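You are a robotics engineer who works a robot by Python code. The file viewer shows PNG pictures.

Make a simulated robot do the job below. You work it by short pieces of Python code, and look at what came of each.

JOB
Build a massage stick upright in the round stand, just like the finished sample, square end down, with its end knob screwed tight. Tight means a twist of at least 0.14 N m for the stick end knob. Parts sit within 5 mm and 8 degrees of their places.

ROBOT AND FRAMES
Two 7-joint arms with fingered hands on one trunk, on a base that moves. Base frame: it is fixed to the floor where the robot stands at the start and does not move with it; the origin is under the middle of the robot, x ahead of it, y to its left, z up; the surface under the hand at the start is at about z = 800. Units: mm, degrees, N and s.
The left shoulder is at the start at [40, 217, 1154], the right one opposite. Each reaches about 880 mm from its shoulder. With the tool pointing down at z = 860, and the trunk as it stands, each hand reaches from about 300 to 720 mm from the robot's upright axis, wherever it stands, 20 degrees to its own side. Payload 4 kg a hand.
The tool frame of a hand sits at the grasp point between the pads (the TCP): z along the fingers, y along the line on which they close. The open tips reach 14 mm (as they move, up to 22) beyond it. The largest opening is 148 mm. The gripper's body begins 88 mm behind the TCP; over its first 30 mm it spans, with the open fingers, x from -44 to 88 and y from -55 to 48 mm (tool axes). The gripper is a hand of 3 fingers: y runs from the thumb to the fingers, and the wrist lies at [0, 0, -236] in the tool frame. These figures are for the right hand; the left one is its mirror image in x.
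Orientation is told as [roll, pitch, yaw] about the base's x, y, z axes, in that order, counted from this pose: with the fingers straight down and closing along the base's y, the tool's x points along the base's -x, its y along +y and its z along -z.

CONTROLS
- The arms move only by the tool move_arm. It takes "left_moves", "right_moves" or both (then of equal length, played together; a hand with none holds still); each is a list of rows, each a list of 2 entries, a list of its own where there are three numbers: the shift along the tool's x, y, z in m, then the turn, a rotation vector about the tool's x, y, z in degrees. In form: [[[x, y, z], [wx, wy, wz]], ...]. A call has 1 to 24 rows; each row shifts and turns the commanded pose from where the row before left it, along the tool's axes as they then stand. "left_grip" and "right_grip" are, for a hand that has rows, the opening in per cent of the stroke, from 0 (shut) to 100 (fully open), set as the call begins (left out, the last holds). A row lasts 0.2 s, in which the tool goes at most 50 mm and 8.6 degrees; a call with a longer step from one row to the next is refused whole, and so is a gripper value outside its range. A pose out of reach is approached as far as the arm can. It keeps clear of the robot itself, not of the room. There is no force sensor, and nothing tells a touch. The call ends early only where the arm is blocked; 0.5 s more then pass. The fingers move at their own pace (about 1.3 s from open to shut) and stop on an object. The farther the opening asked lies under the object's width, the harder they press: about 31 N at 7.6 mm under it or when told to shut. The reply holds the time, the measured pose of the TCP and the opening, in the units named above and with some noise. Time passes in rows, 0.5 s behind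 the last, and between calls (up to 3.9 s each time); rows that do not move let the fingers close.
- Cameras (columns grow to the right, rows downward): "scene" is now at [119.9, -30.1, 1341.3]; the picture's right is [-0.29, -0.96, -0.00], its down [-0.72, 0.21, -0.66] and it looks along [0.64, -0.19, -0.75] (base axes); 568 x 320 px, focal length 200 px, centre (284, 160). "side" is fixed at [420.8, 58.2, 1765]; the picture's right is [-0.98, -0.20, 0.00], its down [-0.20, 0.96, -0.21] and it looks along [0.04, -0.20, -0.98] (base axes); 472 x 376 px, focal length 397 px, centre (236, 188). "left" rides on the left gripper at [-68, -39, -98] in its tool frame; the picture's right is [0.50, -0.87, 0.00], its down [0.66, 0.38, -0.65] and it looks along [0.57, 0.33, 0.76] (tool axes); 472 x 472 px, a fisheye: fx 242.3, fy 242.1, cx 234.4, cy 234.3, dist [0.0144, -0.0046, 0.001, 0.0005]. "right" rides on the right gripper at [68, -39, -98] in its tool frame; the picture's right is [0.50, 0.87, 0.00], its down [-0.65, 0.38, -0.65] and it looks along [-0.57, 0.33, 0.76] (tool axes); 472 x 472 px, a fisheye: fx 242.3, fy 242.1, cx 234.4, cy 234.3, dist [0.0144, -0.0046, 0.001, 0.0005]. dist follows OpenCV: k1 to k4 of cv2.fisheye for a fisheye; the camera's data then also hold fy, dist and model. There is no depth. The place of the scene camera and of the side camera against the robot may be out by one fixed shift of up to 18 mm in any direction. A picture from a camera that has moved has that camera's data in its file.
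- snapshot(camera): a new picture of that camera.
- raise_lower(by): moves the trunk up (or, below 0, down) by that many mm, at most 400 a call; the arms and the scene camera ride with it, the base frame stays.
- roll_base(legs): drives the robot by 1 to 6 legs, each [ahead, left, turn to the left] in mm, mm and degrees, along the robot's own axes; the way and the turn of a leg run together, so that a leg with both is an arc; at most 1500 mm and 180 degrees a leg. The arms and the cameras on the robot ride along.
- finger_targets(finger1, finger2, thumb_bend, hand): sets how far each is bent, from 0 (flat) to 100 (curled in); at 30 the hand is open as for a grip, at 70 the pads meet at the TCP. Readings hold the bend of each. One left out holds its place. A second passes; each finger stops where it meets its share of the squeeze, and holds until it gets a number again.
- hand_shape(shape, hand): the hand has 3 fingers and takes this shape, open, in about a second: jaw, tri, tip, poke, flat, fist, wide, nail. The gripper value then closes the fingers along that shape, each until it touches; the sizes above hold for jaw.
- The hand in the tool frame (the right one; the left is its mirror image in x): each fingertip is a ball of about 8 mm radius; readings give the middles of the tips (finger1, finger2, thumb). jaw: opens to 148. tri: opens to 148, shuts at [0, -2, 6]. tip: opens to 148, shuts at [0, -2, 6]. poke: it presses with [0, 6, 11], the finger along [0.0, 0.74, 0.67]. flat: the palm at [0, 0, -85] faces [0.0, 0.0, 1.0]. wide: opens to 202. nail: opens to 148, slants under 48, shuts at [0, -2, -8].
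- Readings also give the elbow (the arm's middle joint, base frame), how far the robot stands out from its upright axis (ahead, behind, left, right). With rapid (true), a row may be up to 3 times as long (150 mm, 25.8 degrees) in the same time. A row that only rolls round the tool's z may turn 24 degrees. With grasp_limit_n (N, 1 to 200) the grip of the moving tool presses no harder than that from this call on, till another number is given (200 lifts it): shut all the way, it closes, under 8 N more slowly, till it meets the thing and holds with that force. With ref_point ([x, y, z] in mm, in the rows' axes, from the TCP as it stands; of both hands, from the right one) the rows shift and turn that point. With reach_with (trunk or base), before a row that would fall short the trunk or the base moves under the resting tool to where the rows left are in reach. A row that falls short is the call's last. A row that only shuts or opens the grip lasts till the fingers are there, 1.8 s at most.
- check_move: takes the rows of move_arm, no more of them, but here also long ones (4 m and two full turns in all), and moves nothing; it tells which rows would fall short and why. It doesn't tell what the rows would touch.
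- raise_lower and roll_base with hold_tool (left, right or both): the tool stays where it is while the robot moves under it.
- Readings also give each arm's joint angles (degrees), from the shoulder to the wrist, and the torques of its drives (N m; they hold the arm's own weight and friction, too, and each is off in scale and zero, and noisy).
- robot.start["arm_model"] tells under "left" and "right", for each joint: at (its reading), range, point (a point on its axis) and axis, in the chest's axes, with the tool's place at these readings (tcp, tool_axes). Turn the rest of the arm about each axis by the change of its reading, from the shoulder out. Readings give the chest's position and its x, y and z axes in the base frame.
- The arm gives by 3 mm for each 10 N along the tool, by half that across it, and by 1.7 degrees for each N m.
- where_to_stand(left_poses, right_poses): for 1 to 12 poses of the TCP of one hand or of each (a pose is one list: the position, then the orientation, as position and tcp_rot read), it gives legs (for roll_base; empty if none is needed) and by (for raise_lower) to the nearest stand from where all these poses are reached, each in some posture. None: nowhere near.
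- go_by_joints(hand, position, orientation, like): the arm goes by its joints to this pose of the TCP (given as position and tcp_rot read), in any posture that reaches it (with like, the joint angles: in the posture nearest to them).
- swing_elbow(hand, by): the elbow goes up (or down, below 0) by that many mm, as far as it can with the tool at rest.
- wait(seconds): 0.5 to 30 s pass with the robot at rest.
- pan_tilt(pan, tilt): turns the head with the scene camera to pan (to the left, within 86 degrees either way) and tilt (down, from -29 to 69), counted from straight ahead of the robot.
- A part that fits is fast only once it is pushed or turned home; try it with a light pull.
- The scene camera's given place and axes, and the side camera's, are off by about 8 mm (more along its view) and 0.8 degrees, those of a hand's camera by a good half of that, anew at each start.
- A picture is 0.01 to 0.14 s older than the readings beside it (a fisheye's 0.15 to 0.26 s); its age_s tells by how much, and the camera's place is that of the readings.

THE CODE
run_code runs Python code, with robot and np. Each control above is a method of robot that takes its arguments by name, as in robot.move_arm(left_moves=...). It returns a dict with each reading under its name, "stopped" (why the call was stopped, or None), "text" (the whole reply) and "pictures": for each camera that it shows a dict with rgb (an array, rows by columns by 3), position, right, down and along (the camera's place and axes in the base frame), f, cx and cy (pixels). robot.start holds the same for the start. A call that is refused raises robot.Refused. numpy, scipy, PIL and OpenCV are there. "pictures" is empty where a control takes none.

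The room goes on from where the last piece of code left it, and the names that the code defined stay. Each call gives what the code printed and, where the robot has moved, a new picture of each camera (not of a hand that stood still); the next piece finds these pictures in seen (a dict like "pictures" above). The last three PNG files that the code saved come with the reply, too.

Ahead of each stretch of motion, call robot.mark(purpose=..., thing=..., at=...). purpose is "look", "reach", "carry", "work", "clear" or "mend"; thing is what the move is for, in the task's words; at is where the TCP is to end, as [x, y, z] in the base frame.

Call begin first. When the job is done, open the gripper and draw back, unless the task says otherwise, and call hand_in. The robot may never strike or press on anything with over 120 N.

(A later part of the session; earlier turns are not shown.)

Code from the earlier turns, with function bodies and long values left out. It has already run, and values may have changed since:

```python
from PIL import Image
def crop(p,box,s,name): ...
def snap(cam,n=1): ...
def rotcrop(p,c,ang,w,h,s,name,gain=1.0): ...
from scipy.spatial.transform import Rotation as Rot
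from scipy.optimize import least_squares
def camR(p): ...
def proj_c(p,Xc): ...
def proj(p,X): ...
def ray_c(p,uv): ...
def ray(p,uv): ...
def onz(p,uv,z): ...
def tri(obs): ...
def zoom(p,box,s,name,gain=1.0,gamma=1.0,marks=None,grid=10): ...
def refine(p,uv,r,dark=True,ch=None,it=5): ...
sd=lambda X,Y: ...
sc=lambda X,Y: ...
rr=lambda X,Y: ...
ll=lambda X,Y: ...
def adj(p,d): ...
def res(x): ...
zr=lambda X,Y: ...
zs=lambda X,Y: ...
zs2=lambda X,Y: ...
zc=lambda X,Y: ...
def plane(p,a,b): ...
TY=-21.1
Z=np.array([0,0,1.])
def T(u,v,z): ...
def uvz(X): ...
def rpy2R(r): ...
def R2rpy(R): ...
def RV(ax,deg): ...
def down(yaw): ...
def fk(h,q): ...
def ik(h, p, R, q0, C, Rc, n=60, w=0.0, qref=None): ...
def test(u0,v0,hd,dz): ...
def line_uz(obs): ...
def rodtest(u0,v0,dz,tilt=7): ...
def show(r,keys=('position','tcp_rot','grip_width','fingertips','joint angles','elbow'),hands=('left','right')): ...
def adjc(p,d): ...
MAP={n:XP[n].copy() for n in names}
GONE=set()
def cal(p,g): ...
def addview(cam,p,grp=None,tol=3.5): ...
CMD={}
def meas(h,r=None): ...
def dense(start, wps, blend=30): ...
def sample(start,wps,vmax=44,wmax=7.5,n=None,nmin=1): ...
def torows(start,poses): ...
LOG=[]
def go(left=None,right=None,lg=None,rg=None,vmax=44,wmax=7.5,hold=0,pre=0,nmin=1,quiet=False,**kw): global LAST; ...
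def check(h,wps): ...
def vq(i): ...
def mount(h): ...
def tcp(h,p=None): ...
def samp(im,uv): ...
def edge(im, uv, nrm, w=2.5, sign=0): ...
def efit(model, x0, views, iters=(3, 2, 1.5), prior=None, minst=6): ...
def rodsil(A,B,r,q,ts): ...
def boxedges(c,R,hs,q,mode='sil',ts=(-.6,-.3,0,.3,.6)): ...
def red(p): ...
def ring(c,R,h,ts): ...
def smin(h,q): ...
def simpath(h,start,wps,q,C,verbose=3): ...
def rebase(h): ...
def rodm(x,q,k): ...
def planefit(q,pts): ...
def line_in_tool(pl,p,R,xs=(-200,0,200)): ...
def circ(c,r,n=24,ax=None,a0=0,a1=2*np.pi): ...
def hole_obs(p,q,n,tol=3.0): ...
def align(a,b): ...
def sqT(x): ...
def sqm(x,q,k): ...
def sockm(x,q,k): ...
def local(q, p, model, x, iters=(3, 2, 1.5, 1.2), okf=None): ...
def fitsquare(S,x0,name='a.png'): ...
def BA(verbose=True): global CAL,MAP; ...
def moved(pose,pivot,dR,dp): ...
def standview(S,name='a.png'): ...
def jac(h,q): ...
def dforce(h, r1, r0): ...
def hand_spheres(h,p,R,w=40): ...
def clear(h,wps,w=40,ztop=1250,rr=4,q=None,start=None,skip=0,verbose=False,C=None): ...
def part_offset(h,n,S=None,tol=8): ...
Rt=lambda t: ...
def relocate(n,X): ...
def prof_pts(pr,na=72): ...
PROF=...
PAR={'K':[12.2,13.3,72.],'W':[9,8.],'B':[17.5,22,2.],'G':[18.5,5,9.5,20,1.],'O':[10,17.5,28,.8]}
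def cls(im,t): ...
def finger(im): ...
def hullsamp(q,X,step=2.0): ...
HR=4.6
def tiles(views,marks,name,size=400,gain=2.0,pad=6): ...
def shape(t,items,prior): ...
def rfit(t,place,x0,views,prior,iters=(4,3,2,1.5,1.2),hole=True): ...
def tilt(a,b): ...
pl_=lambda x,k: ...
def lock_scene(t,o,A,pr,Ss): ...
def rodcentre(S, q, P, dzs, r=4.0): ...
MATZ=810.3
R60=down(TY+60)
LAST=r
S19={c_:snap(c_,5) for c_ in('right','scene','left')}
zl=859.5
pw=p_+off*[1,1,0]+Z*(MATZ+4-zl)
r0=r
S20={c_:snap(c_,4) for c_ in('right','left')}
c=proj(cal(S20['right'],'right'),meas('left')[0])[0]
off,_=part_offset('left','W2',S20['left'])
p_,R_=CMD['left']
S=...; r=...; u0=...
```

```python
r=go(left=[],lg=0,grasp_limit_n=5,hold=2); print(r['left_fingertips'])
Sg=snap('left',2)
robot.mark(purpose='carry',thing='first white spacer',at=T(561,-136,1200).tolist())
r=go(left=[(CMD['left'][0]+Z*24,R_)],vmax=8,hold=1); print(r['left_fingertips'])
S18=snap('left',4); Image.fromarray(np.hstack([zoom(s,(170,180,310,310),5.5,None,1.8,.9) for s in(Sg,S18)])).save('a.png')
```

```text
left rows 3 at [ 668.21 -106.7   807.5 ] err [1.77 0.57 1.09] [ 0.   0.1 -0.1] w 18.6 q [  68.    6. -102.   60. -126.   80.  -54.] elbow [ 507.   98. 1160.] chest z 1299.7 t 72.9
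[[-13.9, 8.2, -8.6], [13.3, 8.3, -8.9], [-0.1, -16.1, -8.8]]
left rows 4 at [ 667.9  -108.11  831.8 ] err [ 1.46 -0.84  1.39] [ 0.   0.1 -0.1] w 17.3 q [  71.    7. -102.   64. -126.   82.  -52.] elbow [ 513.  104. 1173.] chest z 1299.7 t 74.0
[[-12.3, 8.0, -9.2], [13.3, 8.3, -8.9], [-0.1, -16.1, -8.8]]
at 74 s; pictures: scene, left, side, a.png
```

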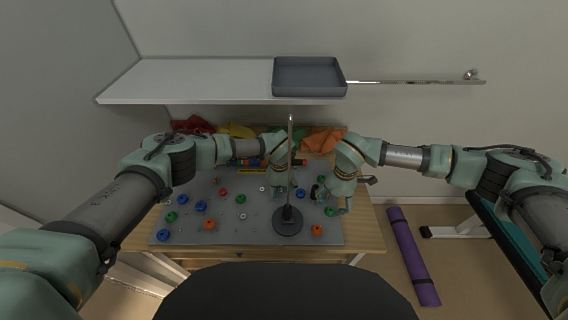

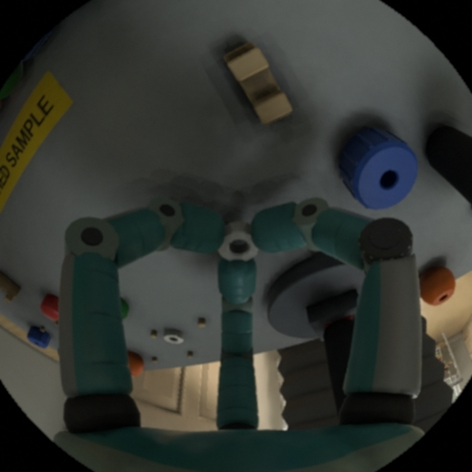

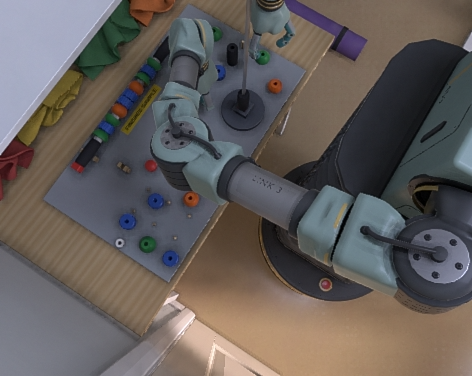

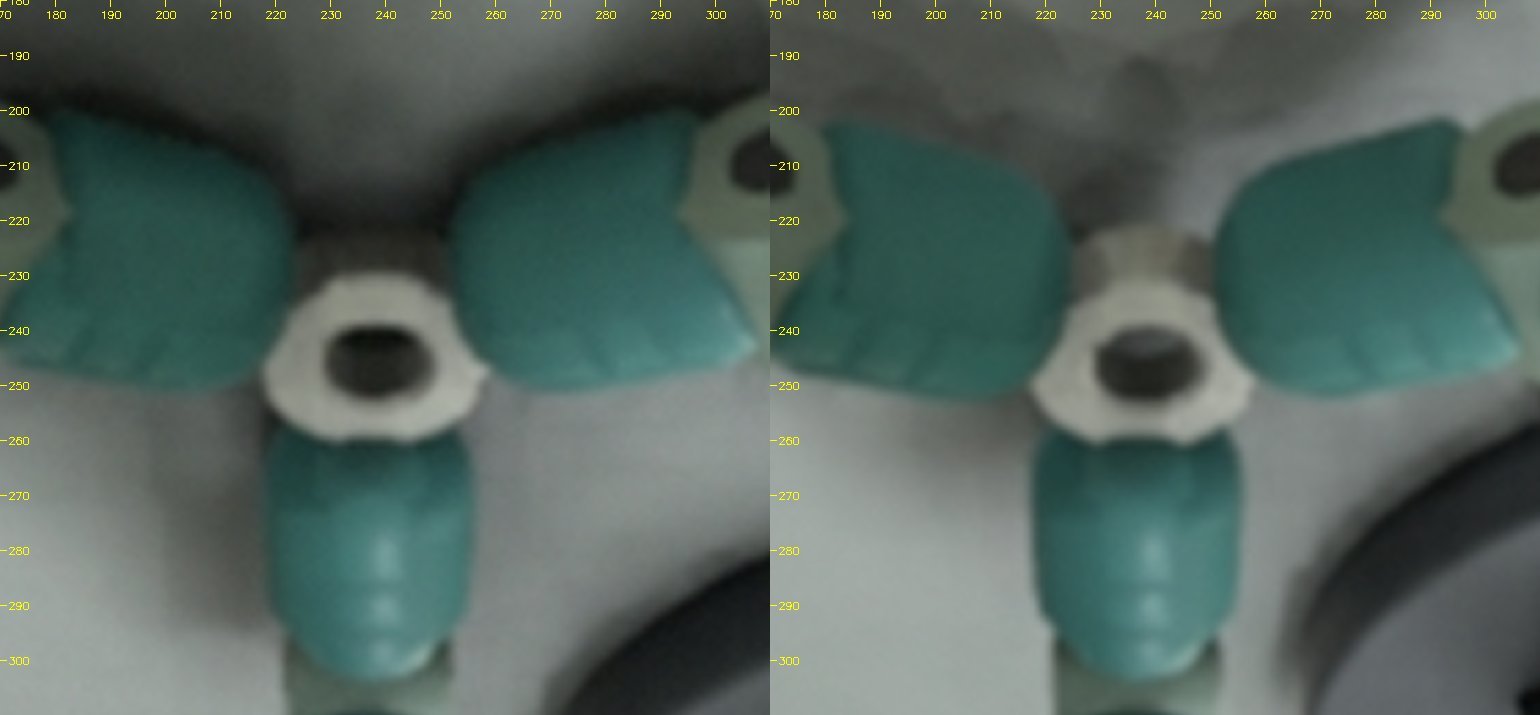

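```python
GONE.add('W2')
def rodline(S,q,P,dzs,r=3.9,rng=7):
    # offset (mm, across the view) of the rod from the upright line through P, at P's height, and its slope
    im=S['rgbf']; os_=np.arange(-rng-8,rng+8.01,.1); Gs=[]
    for dz in dzs:
        X=P-Z*dz; n3=np.cross(Z,X-q['position']); n3/=np.linalg.norm(n3)
        uv=proj(q,X+np.outer(os_,n3)); n=uv[-1]-uv[0]; n/=np.linalg.norm(n)
        g=np.linalg.norm(samp(im,uv+.5*n)-samp(im,uv-.5*n),axis=1); Gs.append(g/(g[np.abs(os_)<rng+4].max()+6))
    Gs=np.array(Gs); best=[]
    for s in np.arange(-.03,.0301,.001):
        for o in np.arange(-rng,rng,.1):
            c=o+s*dzs; i1=np.clip(np.round((c-r-os_[0])/.1).astype(int),0,len(os_)-1); i2=np.clip(np.round((c+r-os_[0])/.1).astype(int),0,len(os_)-1); k=np.arange(len(dzs))
            best.append((np.sqrt(Gs[k,i1]*Gs[k,i2]).mean(),o,s))
    b=max(best); X=np.array([P-Z*dz+n3*(b[1]+b[2]*dz+sg*r) for dz in dzs[::3] for sg in(-1,1)])
    return b[1],b[2],b[0],n3,proj(q,X)
RL=down(TY-60); TIP=T(561,-136.5,1251.5)
off,_=part_offset('right','G3'); pr_,Rr_=tcp('right'); zr_=np.mean([pr_[2],LAST['right_position'][2]]); print(uvz(off),zr_)
pg=CMD['right'][0]+off*[1,1,0]+Z*(823-zr_)
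wl=[(T(655,-85,1000),down(TY-15),60),(T(625,-75,1285),down(TY-50),50),(TIP+Z*19,RL)]
clear('left',wl,w=20,ztop=1252)
robot.mark(purpose='carry',thing='first white spacer',at=(TIP-Z*50).tolist())
CMD['left']=(CMD['left'][0]+T(1.4,-0.6,1.1),CMD['left'][1])
r=go(left=wl,right=[(pg+Z*25,R60,8),(pg,R60)],vmax=40,hold=3)
S21={c_:snap(c_,6) for c_ in('right','scene','left')}
a=zoom(S21['left'],(190,130,290,280),5.2,None,1.6,.9); b=zoom(S21['scene'],(265,80,315,145),12,None,1.6,.9,grid=5)
Image.fromarray(np.hstack([a[:779],b[:779]])).save('a.png')
```

```text
G3 seen [ 595.05 -287.36  829.54] map [ 595.85 -287.38  829.54]
[ -0.41   2.59 -56.36] 885.9510419774251
left {'rod': 3, 'shelf': 52, 'wall': 222, 'handle': 323} ik err 0.0 q end [ 119.   11.  -92.   92.  -98.  113. -107.]
left rows 18 at [ 558.35 -135.59 1269.1 ] err [-2.65  0.91 -1.4 ] [0.04 0.14 0.  ] w 17.1 q [ 120.   12.  -91.   93.  -99.  114. -106.] elbow [ 486.  133. 1476.] chest z 1298.9 t 77.7
right rows 18 at [ 596.85 -286.76  824.6 ] err [ 1.41 -1.97  2.55] [ 0.15  0.26 -0.2 ] w 56.1 q [  63.   32.  -93.   93. -141.   88.   69.] elbow [ 457. -514. 1150.] chest z 1298.9 t 77.7
at 78 s; pictures: scene, right, left, side, a.png
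```

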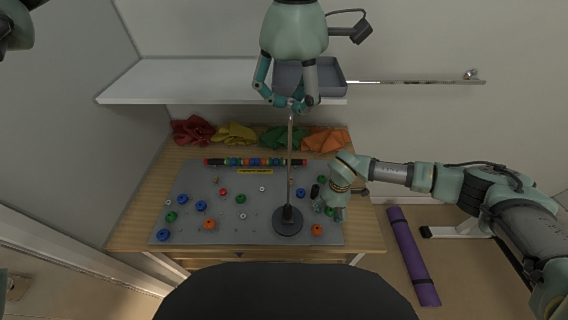

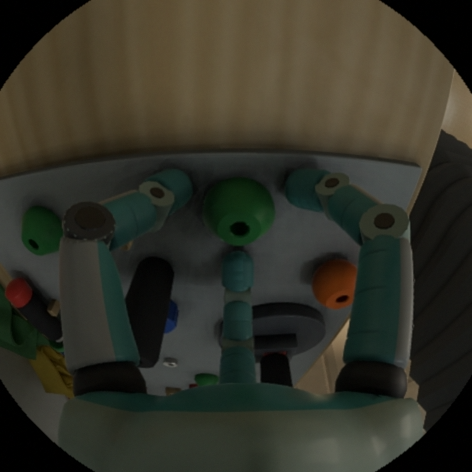

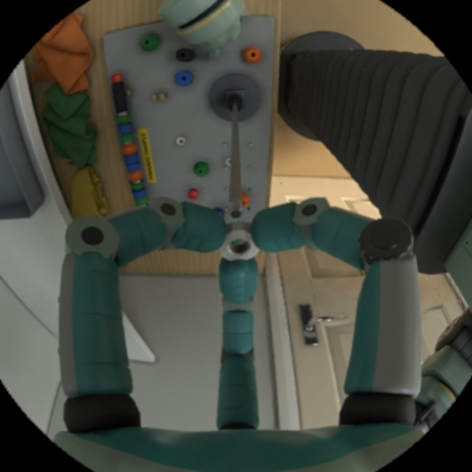

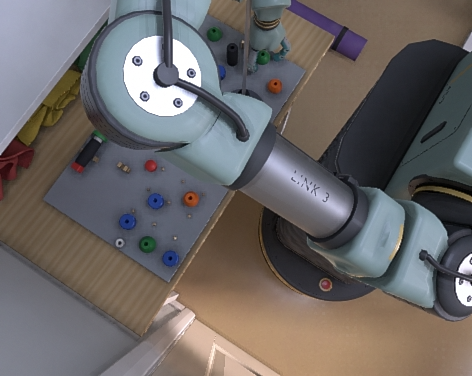

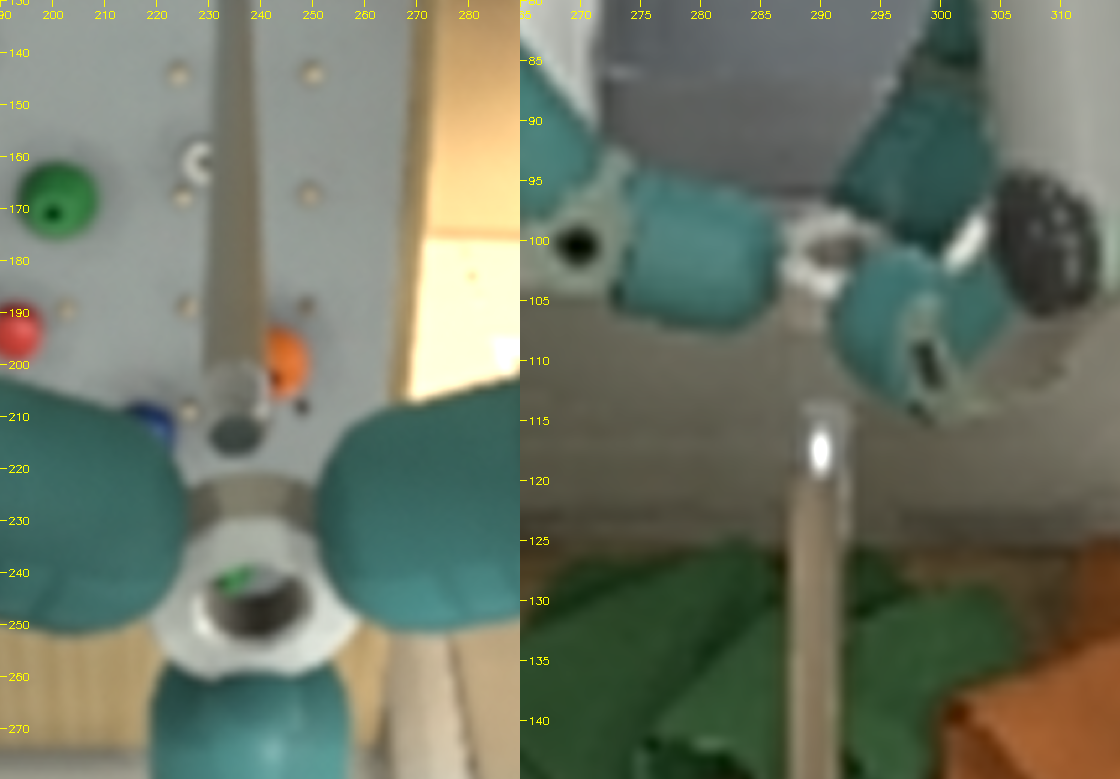

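```python
ql=cal(S21['left'],'left'); qs_=cal(S21['scene'],'scene1'); pl,Rl=tcp('left',S21['left'])
Ht,e1=tri([(ql,(238.3,246.2)),(qs_,(291.0,100.8))]); Tp,e2=tri([(ql,(235.3,213.6)),(qs_,(290.2,114.3))])
print(uvz(Ht),e1,uvz(Tp),e2,'diff',uvz(Ht-Tp),'in tool',Rl.T@(Ht-pl))
def pl_t(t): return lambda x,k:(T(*x[:3]),tilt(x[3],x[4]),PROF[t](PAR[t]))
def ringfit(q,S,X0,prior=(3,3,.5)):
    # white spacer: outer and inner rim of the top face
    def m(x,q,k):
        a,b=circ(T(*x[:3]),9.8,48); c,d=circ(T(*x[:3]),HR,24); return np.r_[a,c],np.r_[b,d]
    x=np.array(X0,float); im=S['rgbf']
    for w in(3,2,1.5,1.2):
        X,Tn=m(x,q,0); uv=proj(q,X); t=proj(q,X+.05*Tn)-uv; t/=np.linalg.norm(t,axis=1)[:,None]; n=np.c_[-t[:,1],t[:,0]]; n*=np.sign(((uv-proj(q,T(*x[:3])))*n).sum(1))[:,None]; n[48:]*=-1
        e,st=edge(im.mean(2),uv,n,w,-1); ok=(st>4)&cls(samp(im,e-2*n),'W'); f=finger(samp(im,e+2*n)); ok[:48]&=~f[:48]|((uv[:48,1]>uv[:48,1].mean()+6)&(np.abs(uv[:48,0]-uv[:48,0].mean())>9))
        s=least_squares(lambda y:np.r_[((proj(q,m(y,q,0)[0])-e)*n).sum(1)*ok,0.4*(y-X0)/np.array(prior)],x,loss='cauchy',f_scale=.4); x=s.x
    return x,proj(q,m(x,q,0)[0])[ok]
x,mk=ringfit(ql,S21['left'],uvz(pl+Rl@np.array([0,0,-10.])),(3,3,1)); print('ring',x,Rl.T@(T(*x)-pl))
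o,s,sc,n3,mr=rodline(S21['left'],ql,T(x[0],x[1],1251.5),np.arange(14,250,6.)); print('rod in hand cam',o,s,sc,uvz(n3))
zoom(S21['left'],(205,160,270,270),9,'a.png',1.6,.9,marks=np.r_[mk,mr,proj(ql,circ(Tp,2.9,12)[0])])
```

```text
[ 559.13 -135.56 1279.87] [array([-1.  ,  2.25]), array([0.44, 0.53])] [ 560.31 -134.73 1251.52] [array([-0.5 ,  1.15]), array([0.28, 0.27])] diff [-1.19 -0.84 28.35] in tool [ 1.38  1.43 -9.56]
ring [ 558.33 -137.64 1280.36] [ -0.02  -0.3  -10.05]
rod in hand cam -1.8000000000000185 -0.001999999999999974 0.6032917 [-1.   -0.03  0.  ]
at 78 s; pictures: a.png
```

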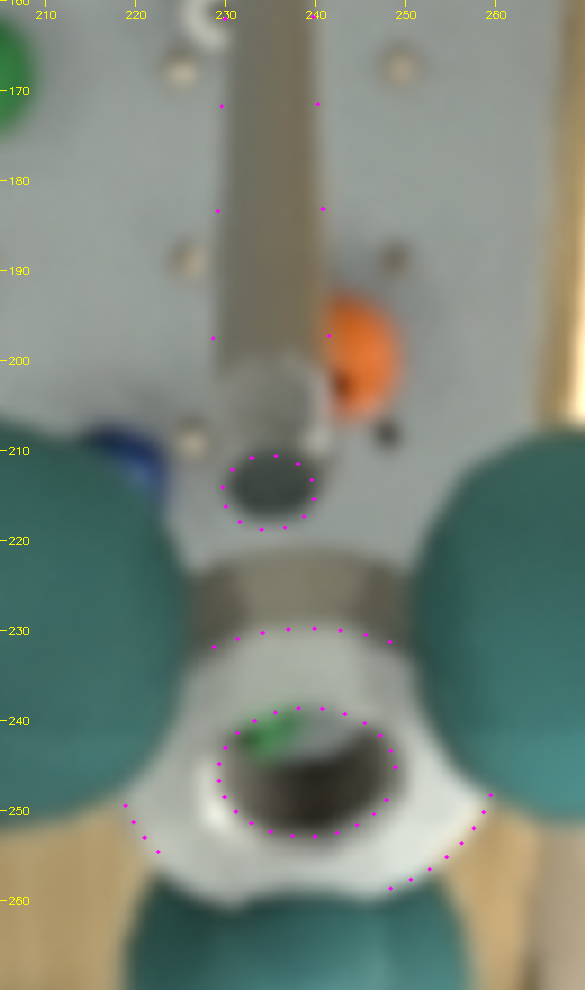

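```python
qr=cal(S21['right'],'right'); pr_,Rr_=tcp('right',S21['right'])
x,e,mk=rfit('G',pl_t('G'),np.r_[uvz(MAP['G3'])[:2],MAP['G3'][2]-PAR['G'][3],0,0],[(qr,S21['right'])],[3,3,3,.1,.1]); print(x,e,rfit.sd,'rel',x[:3]-uvz(pr_),uvz(pr_))
dg=x[:3]-uvz(pr_)
zc_=dg[2]+11.3-0.3   # TCP is to end about 11 mm over the fitted foot
print('dz',zc_)
p_,R_=CMD['left']; d=T(1.6,1.4,0); r0=LAST
r=go(left=[(p_+d-Z*8,R_,3),(p_+d-Z*32,R_)],right=[(CMD['right'][0]+T(dg[0],dg[1],np.clip(zc_,-4,0)),CMD['right'][1])],vmax=4.5,hold=1); print(r['left_fingertips'],r['right_fingertips'],dforce('right',r,r0)[0])
S22={c_:snap(c_,3) for c_ in('right','scene','left')}
a=zoom(S22['left'],(190,150,290,300),5.2,None,1.6,.9); b=zoom(S22['scene'],(265,90,315,155),12,None,1.6,.9,grid=5)
Image.fromarray(np.hstack([a[:779],b[:779]])).save('a.png')
```

```text
[ 595.71 -286.95  812.76    0.02   -0.54] 0.16974605267351167 [0.06 0.14 0.2  0.12 0.42] rel [ -0.29  -0.68 -11.13] [ 596.   -286.27  823.89]
dz -0.13401895225444987
left rows 10 at [ 560.12 -134.9  1236.8 ] err [-2.48  0.2  -1.7 ] [0.04 0.14 0.  ] w 17.0 q [ 116.   13.  -92.   96. -100.  111. -102.] elbow [ 492.  140. 1460.] chest z 1298.9 t 79.9
right rows 10 at [ 593.63 -286.18  823.7 ] err [-1.52 -0.72  1.79] [ 0.15  0.26 -0.  ] w 56.1 q [  63.   32.  -93.   94. -141.   88.   70.] elbow [ 456. -517. 1152.] chest z 1298.9 t 79.9
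[[-14.1, 8.0, -9.5], [14.0, 7.2, -9.0], [-0.1, -16.1, -8.8]] [[31.5, 18.5, 5.9], [-32.1, 18.1, 5.5], [0.2, -36.1, 6.1]] [-1.17 -1.35 -0.51]
at 80 s; pictures: scene, left, side, a.png
```

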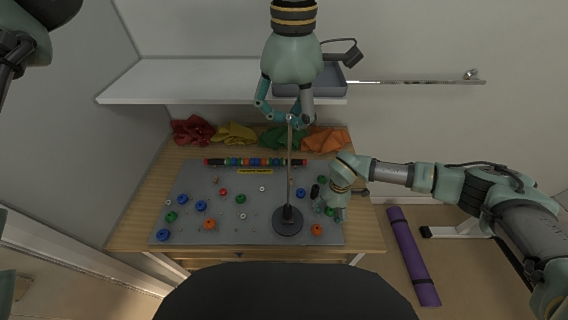

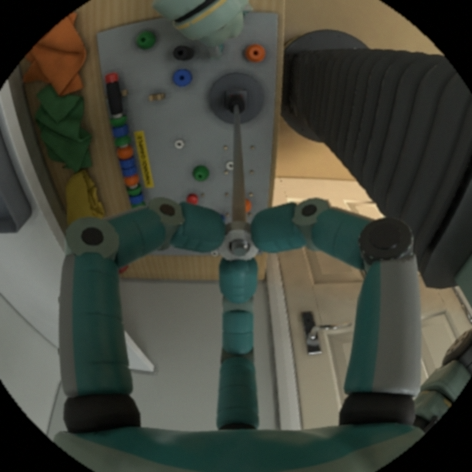

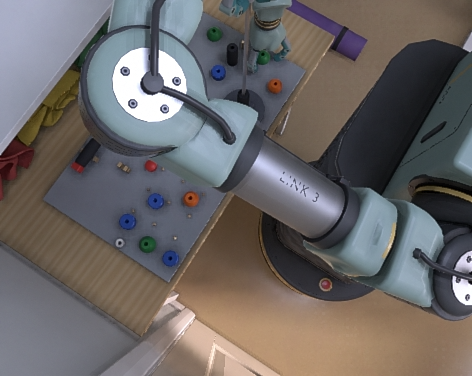

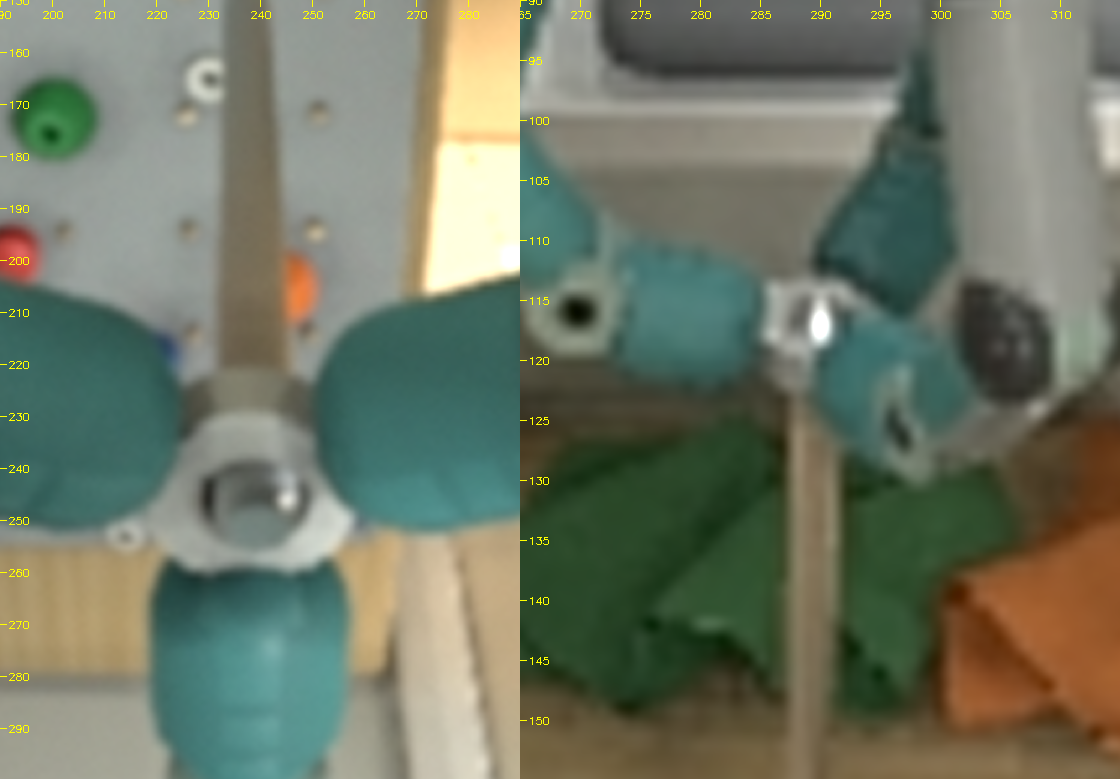

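```python
p_,R_=CMD['left']
r=go(left=[(p_-Z*34,R_)],right=[(CMD['right'][0]-Z*0.6,CMD['right'][1])],vmax=14)
robot.mark(purpose='clear',thing='first white spacer',at=CMD['left'][0].tolist())
r=go(left=[],right=[],lg=32,rg=0,grasp_limit_n=6,hold=2); print(r['left_fingertips'],r['right_fingertips'])
Sg=snap('right',3)
robot.mark(purpose='carry',thing='first green cone',at=(TIP-Z*45).tolist())
p_,R_=CMD['left']
r=go(left=[(p_+T(0,70,0),R_)],right=[(CMD['right'][0]+Z*26,CMD['right'][1])],vmax=22,hold=0); print(r['right_fingertips'])
S23={c_:snap(c_,3) for c_ in('right','scene','left')}
Image.fromarray(np.hstack([zoom(s,(170,150,310,290),5.5,None,2.6,.8) for s in(Sg,S23['right'])])).save('a.png')
```

```text
left rows 3 at [ 561.48 -136.2  1202.9 ] err [-1.12 -1.1  -1.6 ] [0.04 0.14 0.  ] w 16.7 q [ 113.   13.  -93.   99. -102.  108.  -99.] elbow [ 506.  142. 1437.] chest z 1298.9 t 81.0
right rows 3 at [ 593.94 -286.17  823.4 ] err [-1.2  -0.7   2.09] [0.24 0.21 0.  ] w 56.5 q [  63.   32.  -93.   94. -141.   88.   70.] elbow [ 455. -515. 1152.] chest z 1298.9 t 81.0
left rows 3 at [ 561.09 -136.03 1203.  ] err [-1.51 -0.93 -1.5 ] [0.04 0.14 0.  ] w 48.2 q [ 113.   13.  -93.   99. -102.  108.  -99.] elbow [ 506.  142. 1437.] chest z 1298.9 t 82.8
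right rows 3 at [ 596.82 -288.06  822.7 ] err [ 1.67 -2.6   1.39] [ 0.05  0.09 -0.1 ] w 34.3 q [  63.   32.  -93.   94. -141.   88.   70.] elbow [ 455. -513. 1147.] chest z 1298.9 t 82.8
[[-27.1, 16.1, -8.3], [27.1, 16.2, -8.5], [-0.5, -31.1, -7.7]] [[21.7, 11.5, 5.2], [-21.8, 13.3, 5.8], [0.6, -23.2, 6.8]]
left rows 5 at [ 562.22  -64.53 1201.2 ] err [-0.38  0.57 -3.3 ] [0.04 0.14 0.  ] w 48.2 q [ 114.   24.  -95.  107. -102.  108. -102.] elbow [ 489.  206. 1436.] chest z 1298.9 t 85.0
right rows 5 at [ 595.23 -286.74  847.9 ] err [ 0.09 -1.28  0.59] [ 0.01  0.22 -0.1 ] w 33.4 q [  65.   33.  -93.   97. -140.   91.   70.] elbow [ 458. -521. 1165.] chest z 1298.9 t 85.0
[[21.4, 13.4, 6.0], [-21.8, 13.3, 5.8], [0.6, -23.2, 6.8]]
at 85 s; pictures: scene, right, left, side, a.png
```

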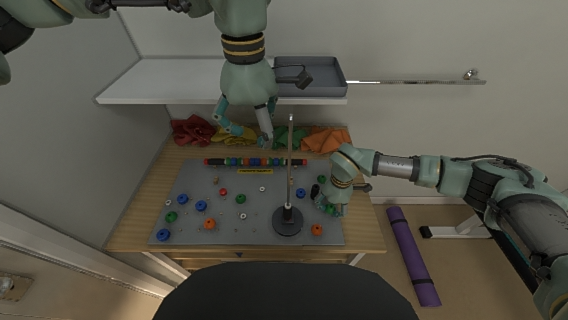

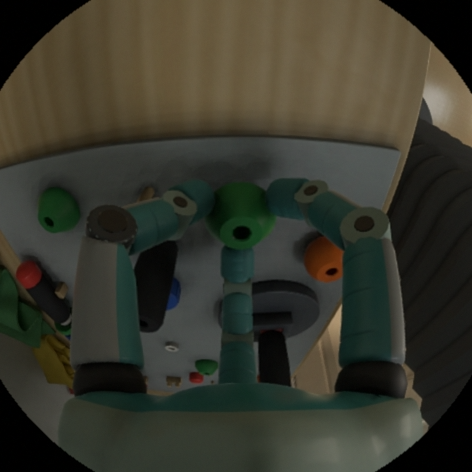

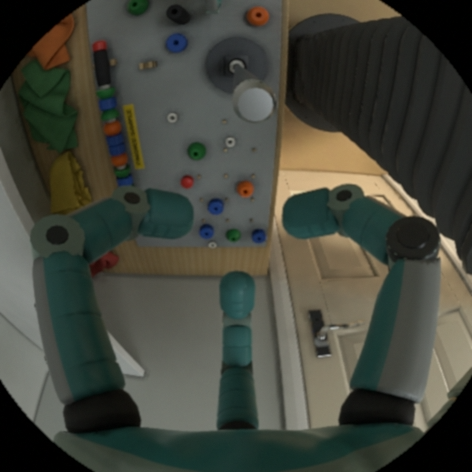

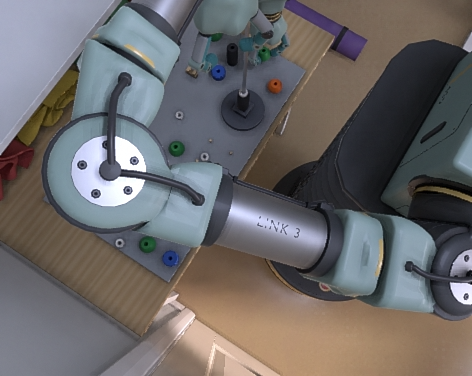

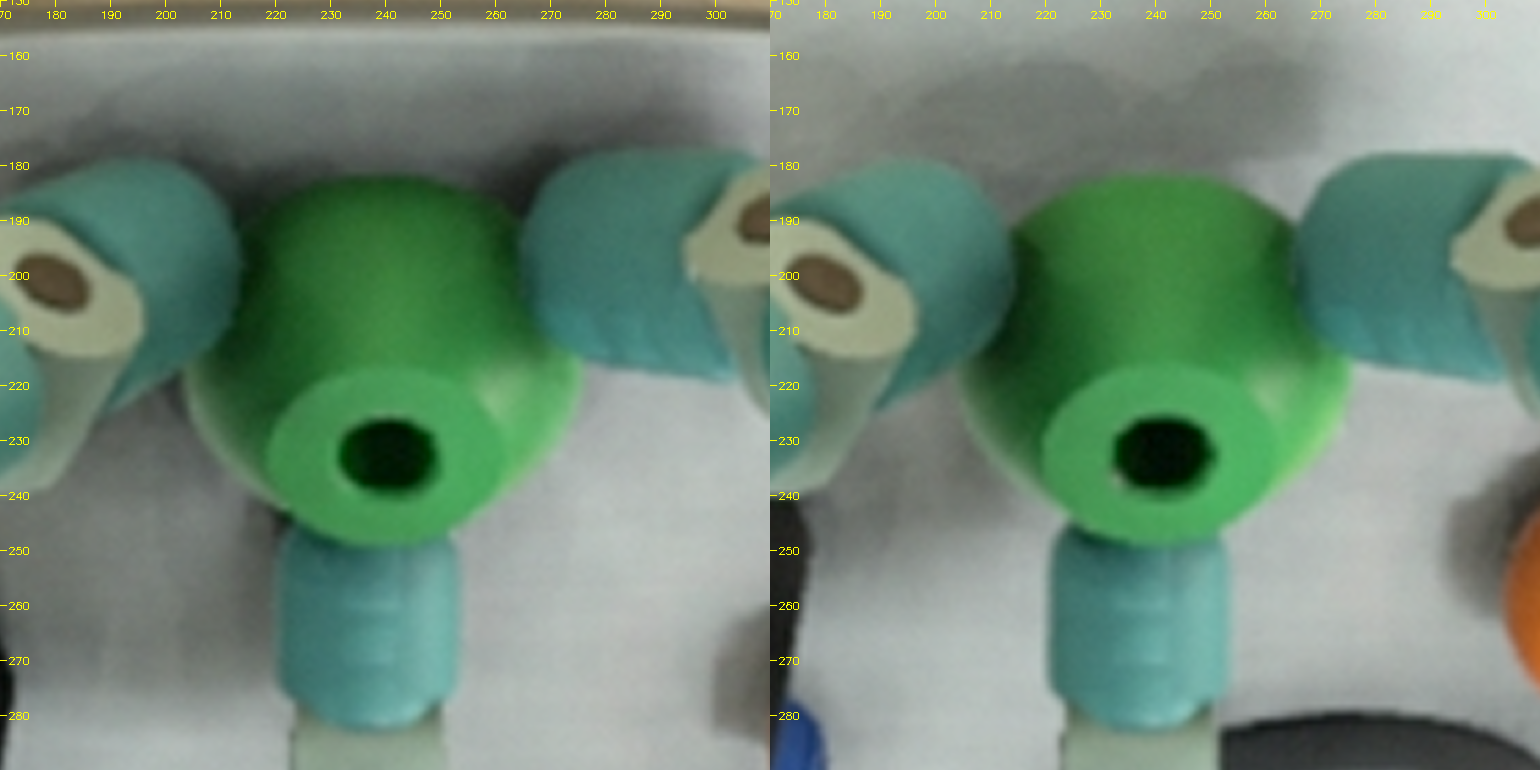

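```python
GONE.add('G3')
ZT=1251.5; TIP=T(560.5,-136,ZT)
HL=dict(K=lambda a:a[2],W=lambda a:8,B=lambda a:a[1],G=lambda a:a[3],O=lambda a:a[2])
def inhand(h,t,S,zb,flip=False,prior=(2.5,2.5,1.5,2.5,2.5)):
    # fit the held part; zb = guess of its lower face in the tool's z
    q=cal(S,h); p,R=tcp(h,S); L=HL[t](PAR[t]); pr=PROF[t](PAR[t])
    if flip: pr=[(r_,L-z_) for r_,z_ in pr][::-1]
    pl=lambda x,k:(T(*x[:3]),tilt(x[3],x[4]),pr)
    x,e,mk=rfit(t,pl,np.r_[uvz(p+R@np.array([0,0,zb])),0,0],[(q,S)],prior,iters=(5,4,3,2,1.5,1.2))
    print('part',x,'res',round(e,2),'in tool',R.T@(T(*x[:3])-p)); return x,pr,mk[0]
x,pr,mk=inhand('right','G',S23['right'],11.5)
for h in('left','right'):
    e=np.mean([l[2] for l in LOG if l[0]==h][-4:],0); print(h,e); CMD[h]=(CMD[h][0]+T(*e),CMD[h][1])
wr=[(T(596,-275,1050),R60,60),(T(585,-235,1315),R60,60),(TIP+Z*(11.5+42),R60)]
wl=[(T(590,60,1130),down(TY-40),60),(np.r_[MAP['B2'][:2],885],down(TY))]
clear('right',wr,w=36,ztop=ZT); clear('left',wl,w=48,ztop=ZT)
r=go(left=wl,right=wr,vmax=42,hold=3)
S24={c_:snap(c_,6) for c_ in('right','scene','left')}
def gauge(h,t,S,zb,flip=False,name='a.png'):
    q=cal(S[h],h); p,R=tcp(h,S[h]); zread=np.mean([p[2],LAST[h+'_position'][2],CMD[h][0][2]])
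    if t=='W':
        x,mk=ringfit(q,S[h],uvz(p+R@np.array([0,0,zb-8])),(3,3,1)); x=np.r_[x-[0,0,8],0,0]; pr=[(9.8,0),(9.8,8)]; print('ring in tool',R.T@(T(*x[:3])-p))
    else: x,pr,mk=inhand(h,t,S[h],zb,flip)
    o=T(*x[:3]); gap=o[2]-p[2]+zread-ZT; P=o-Z*gap
    oh,sh,sch,n3,mr=rodline(S[h],q,P,np.arange(max(14,50-gap),250,5.))
    if t=='W': qs,ms=cal(S['scene'],'scene1'),np.zeros((0,2))
    else: qs,ms=lock_scene(t,o,tilt(x[3],x[4]),pr,S['scene'])
    os_,ss,scs,n3s,mrs=rodline(S['scene'],qs,P,np.arange(14,200,4.))
    d=np.linalg.solve(np.array([n3[:2],n3s[:2]]),[oh,os_]); d=np.r_[d,0]
    print('gap',round(gap,1),'hand',round(oh,2),round(sh,3),round(sch,2),uvz(n3),'scene',round(os_,2),round(ss,3),round(scs,2),'=> move',uvz(d))
    c=proj(q,P)[0]; c2=proj(qs,P)[0]
    a=zoom(S[h],(c[0]-50,c[1]-30,c[0]+50,c[1]+100),6,None,1.7,.9,marks=np.r_[mk,mr,proj(q,circ(P+d,2.9,12)[0])])
    b=zoom(S[h],(c[0]-12,c[1]-20,c[0]+12,c[1]+12),24.4,None,1.7,1,marks=np.r_[mr,proj(q,circ(P+d,2.9,12)[0])],grid=5)
    e=zoom(S['scene'],(c2[0]-20,c2[1]-42,c2[0]+20,c2[1]+23),12,None,1.7,.9,marks=np.r_[ms,mrs,proj(qs,circ(P+d,2.9,8)[0]),proj(qs,circ(o+Z*pr[-1][1],HR,8)[0])],grid=5)
    Image.fromarray(np.hstack([a[:778],b[:778],e[:778]])).save(name)
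    return dict(o=o,d=d,gap=gap,x=x,q=q,qs=qs,P=P)
g=gauge('right','G',S24,11.5)
```

```text
part [ 593.98 -282.61  835.32   -1.75    0.05] res 0.26 in tool [-1.87  2.98 13.27]
left [-1.37 -0.32 -2.02]
right [-0.24 -1.32  1.46]
right {'rod': 38, 'shelf': 132, 'wall': 522, 'handle': 863} ik err 0.0 q end [ 115.   12.  -80.   89. -113.  132.   64.]
left {'rod': 17, 'shelf': 107, 'wall': 44, 'handle': 172} ik err 0.0 q end [  77.   50. -104.   95. -124.   80.  -64.]
left rows 18 at [609.13 179.2  885.4 ] err [1.93 1.78 0.4 ] [-0.2  0.  -0.1] w 48.2 q [  76.   51. -102.   97. -125.   81.  -64.] elbow [ 414.  351. 1231.] chest z 1297.7 t 89.4
right rows 18 at [ 561.16 -136.22 1303.7 ] err [ 0.66 -0.22 -1.3 ] [0.06 0.31 0.1 ] w 34.4 q [ 115.   13.  -80.   90. -113.  132.   64.] elbow [ 495. -398. 1457.] chest z 1297.7 t 89.4
part [ 558.45 -135.55 1290.79   -3.21    1.68] res 0.23 in tool [-2.    2.65 13.11]
scene shift [-1.19 -1.74] 0.13917269144071348
gap 39.6 hand 0.4 -0.003 0.59 [-1.   -0.05  0.  ] scene -0.2 0.001 0.6 => move [-0.39 -0.18  0.  ]
at 89 s; pictures: scene, right, left, side, a.png
```

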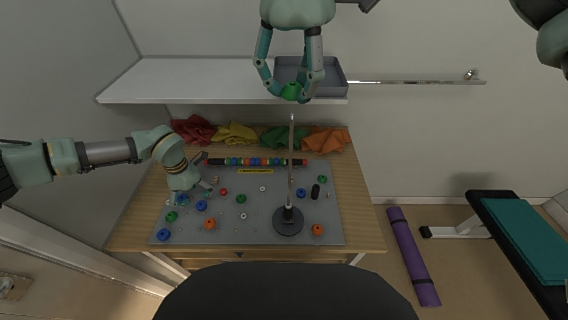

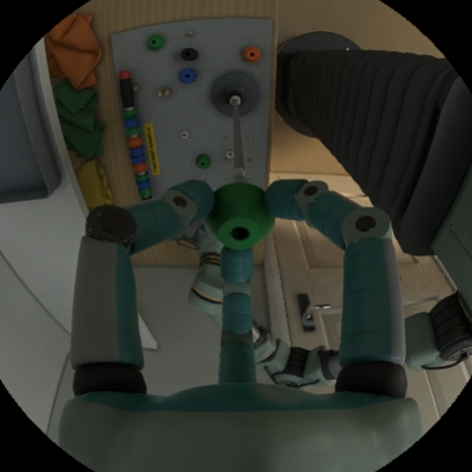

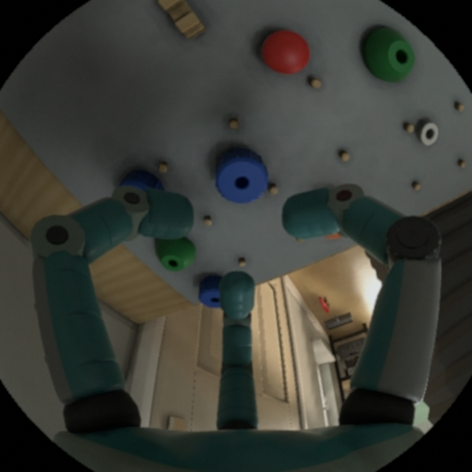

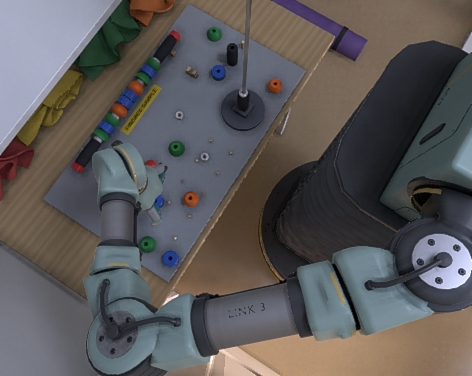

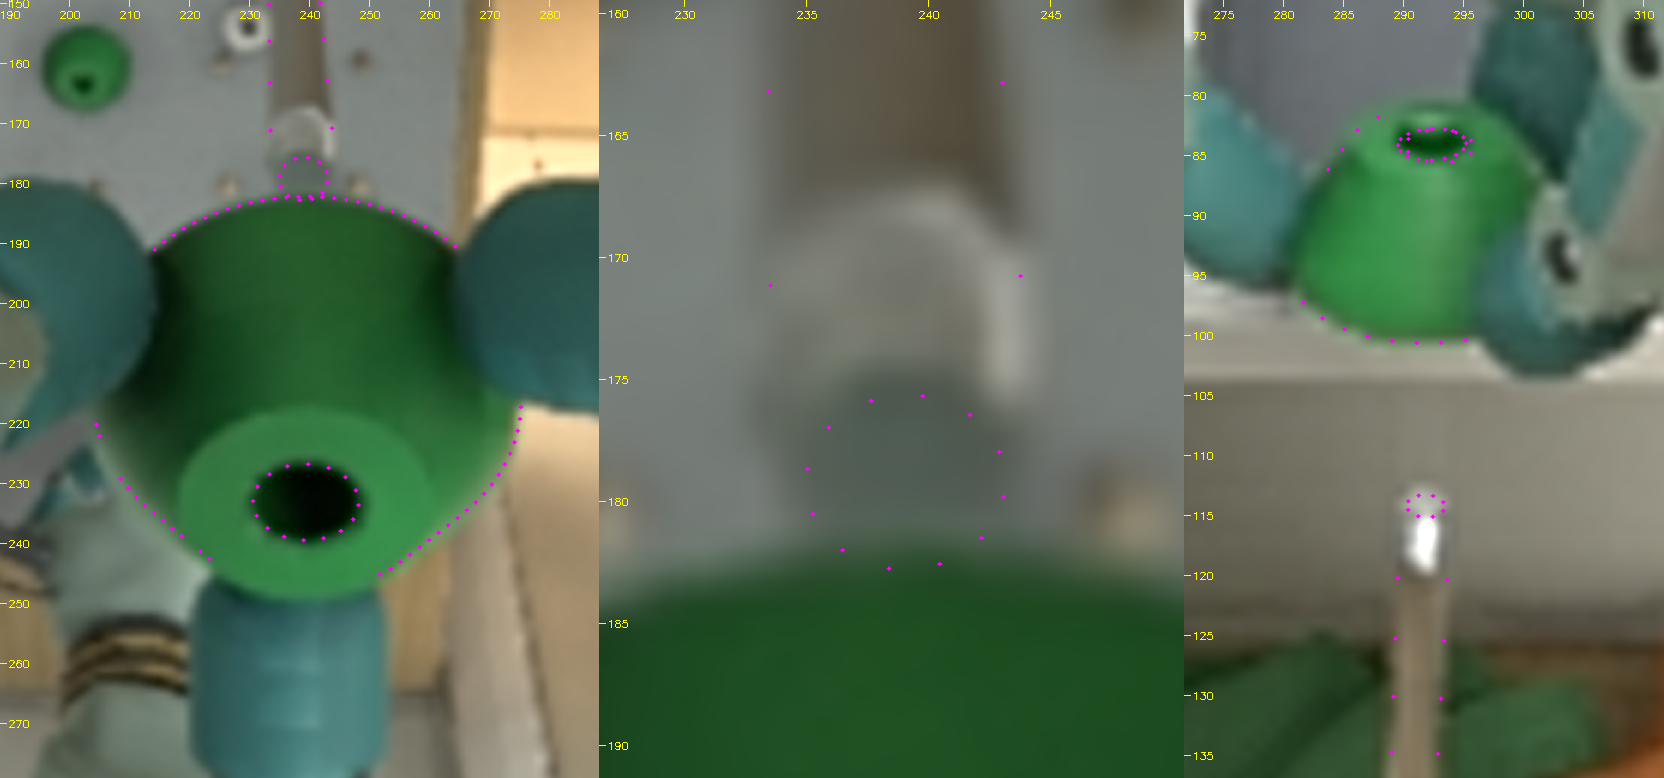

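```python
def raw(paths,lg=None,rg=None,**kw):
    # paths: hand -> list of poses, one for each row
    global LAST
    N=max(len(v) for v in paths.values()); a=dict(kw)
    for h,v in paths.items():
        v=list(v) or [CMD[h]]; v=v+[v[-1]]*(N-len(v)); a[h+'_moves']=torows(CMD[h],v); CMD[h]=v[-1]
    if lg is not None: a['left_grip']=float(lg)
    if rg is not None: a['right_grip']=float(rg)
    r=robot.move_arm(**a); LAST=r
    if r['stopped']: print('STOPPED',r['stopped'],r['text'])
    for h in paths:
        p,R=meas(h); e=uvz(p-CMD[h][0]); LOG.append((h,p,e,None)); print(h,'at',uvz(p),'err',e,'w',r[h+'_grip_width'],'q',np.round(r[h+'_joint angles']),'elbow',uvz(r[h+'_elbow']).round(),'t',r['t'])
    return r
def enter_path(h,d,gap,depth=11,dR=None,pivot=None):
    p,R=CMD[h]; a=gap-4; n=max(2,int(np.ceil(a/9))); s=np.sin(np.linspace(0,1,n+1)[1:]*np.pi/2*.85)/np.sin(np.pi/2*.85)
    zs=list(a*s)+list(a+np.linspace(0,4+depth,int(np.ceil((4+depth)/3))+1)[1:]); out=[]
    for i,z in enumerate(zs):
        f=min(1,(i+1)/max(1,n-1)); P=(p,R)
        if dR is not None: P=moved(P,pivot,Rot.from_rotvec(Rot.from_matrix(dR).as_rotvec()*f).as_matrix(),0)
        out.append((P[0]+d*f-Z*z,P[1]))
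    return out
def down_path(h,target,n):
    p,R=CMD[h]; t=np.linspace(0,1,n+1)[1:]; s=t*t*(3-2*t); sl=np.clip(s*1.5,0,1); d=target-p
    return [(p+d*[1,1,0]*a+Z*d[2]*b,R) for a,b in zip(sl,s)]
def zest(h,S): return np.mean([tcp(h,S)[0][2],LAST[h+'_position'][2]])
def same(h,Sa,Sb,t):
    a=cls(Sa['rgbf'],t)[165:275,200:280]; b=cls(Sb['rgbf'],t)[165:275,200:280]
    ca=np.argwhere(a).mean(0); cb=np.argwhere(b).mean(0); print('part shift in picture',(cb-ca)[::-1].round(1),a.sum(),b.sum()); return np.abs(cb-ca).max()
off,Sl=part_offset('left','B2',S24['left']); tl=CMD['left'][0]+off*[1,1,0]+Z*(815-zest('left',Sl)); print(uvz(off))
P1=enter_path('right',T(-0.4,0,0),g['gap']); r0=LAST
r=raw(dict(right=P1+[P1[-1]],left=down_path('left',tl,len(P1))))
S25={c_:snap(c_,3) for c_ in('right','scene','left')}; same('right',S24['right'],S25['right'],'G')
def peek(h,S,name='a.png',other=None):
    a=zoom(S[h],(185,150,295,300),5.2,None,1.8,.9); b=zoom(S['scene'],(265,85,315,150),12,None,1.6,.9,grid=5); L=[a[:779],b[:779]]
    if other: L.append(zoom(S[other],(185,160,295,310),5.2,None,1.8,.9)[:779])
    Image.fromarray(np.hstack(L)).save(name)
peek('right',S25,other='left'); print(uvz(part_offset('left','B2',S25['left'])[0]))
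```

```text
B2 seen [607.1  176.24 831.47] map [607.19 177.42 831.47]
[ -2.38  -2.18 -54.08]
right at [ 561.49 -136.52 1254.7 ] err [ 1.39 -0.52  0.3 ] w 34.4 q [ 109.   14.  -80.   96. -115.  128.   70.] elbow [ 507. -403. 1425.] t 91.6
left at [606.35 175.56 816.  ] err [1.54 0.32 1.48] w 48.2 q [  68.   47. -102.   89. -127.   73.  -63.] elbow [ 416.  334. 1191.] t 91.6
part shift in picture [-0.9 -0.9] 3475 3540
B2 seen [608.15 177.33 831.47] map [607.19 177.42 831.47]
[ 2.31  0.49 15.66]
at 92 s; pictures: scene, right, left, side, a.png
```

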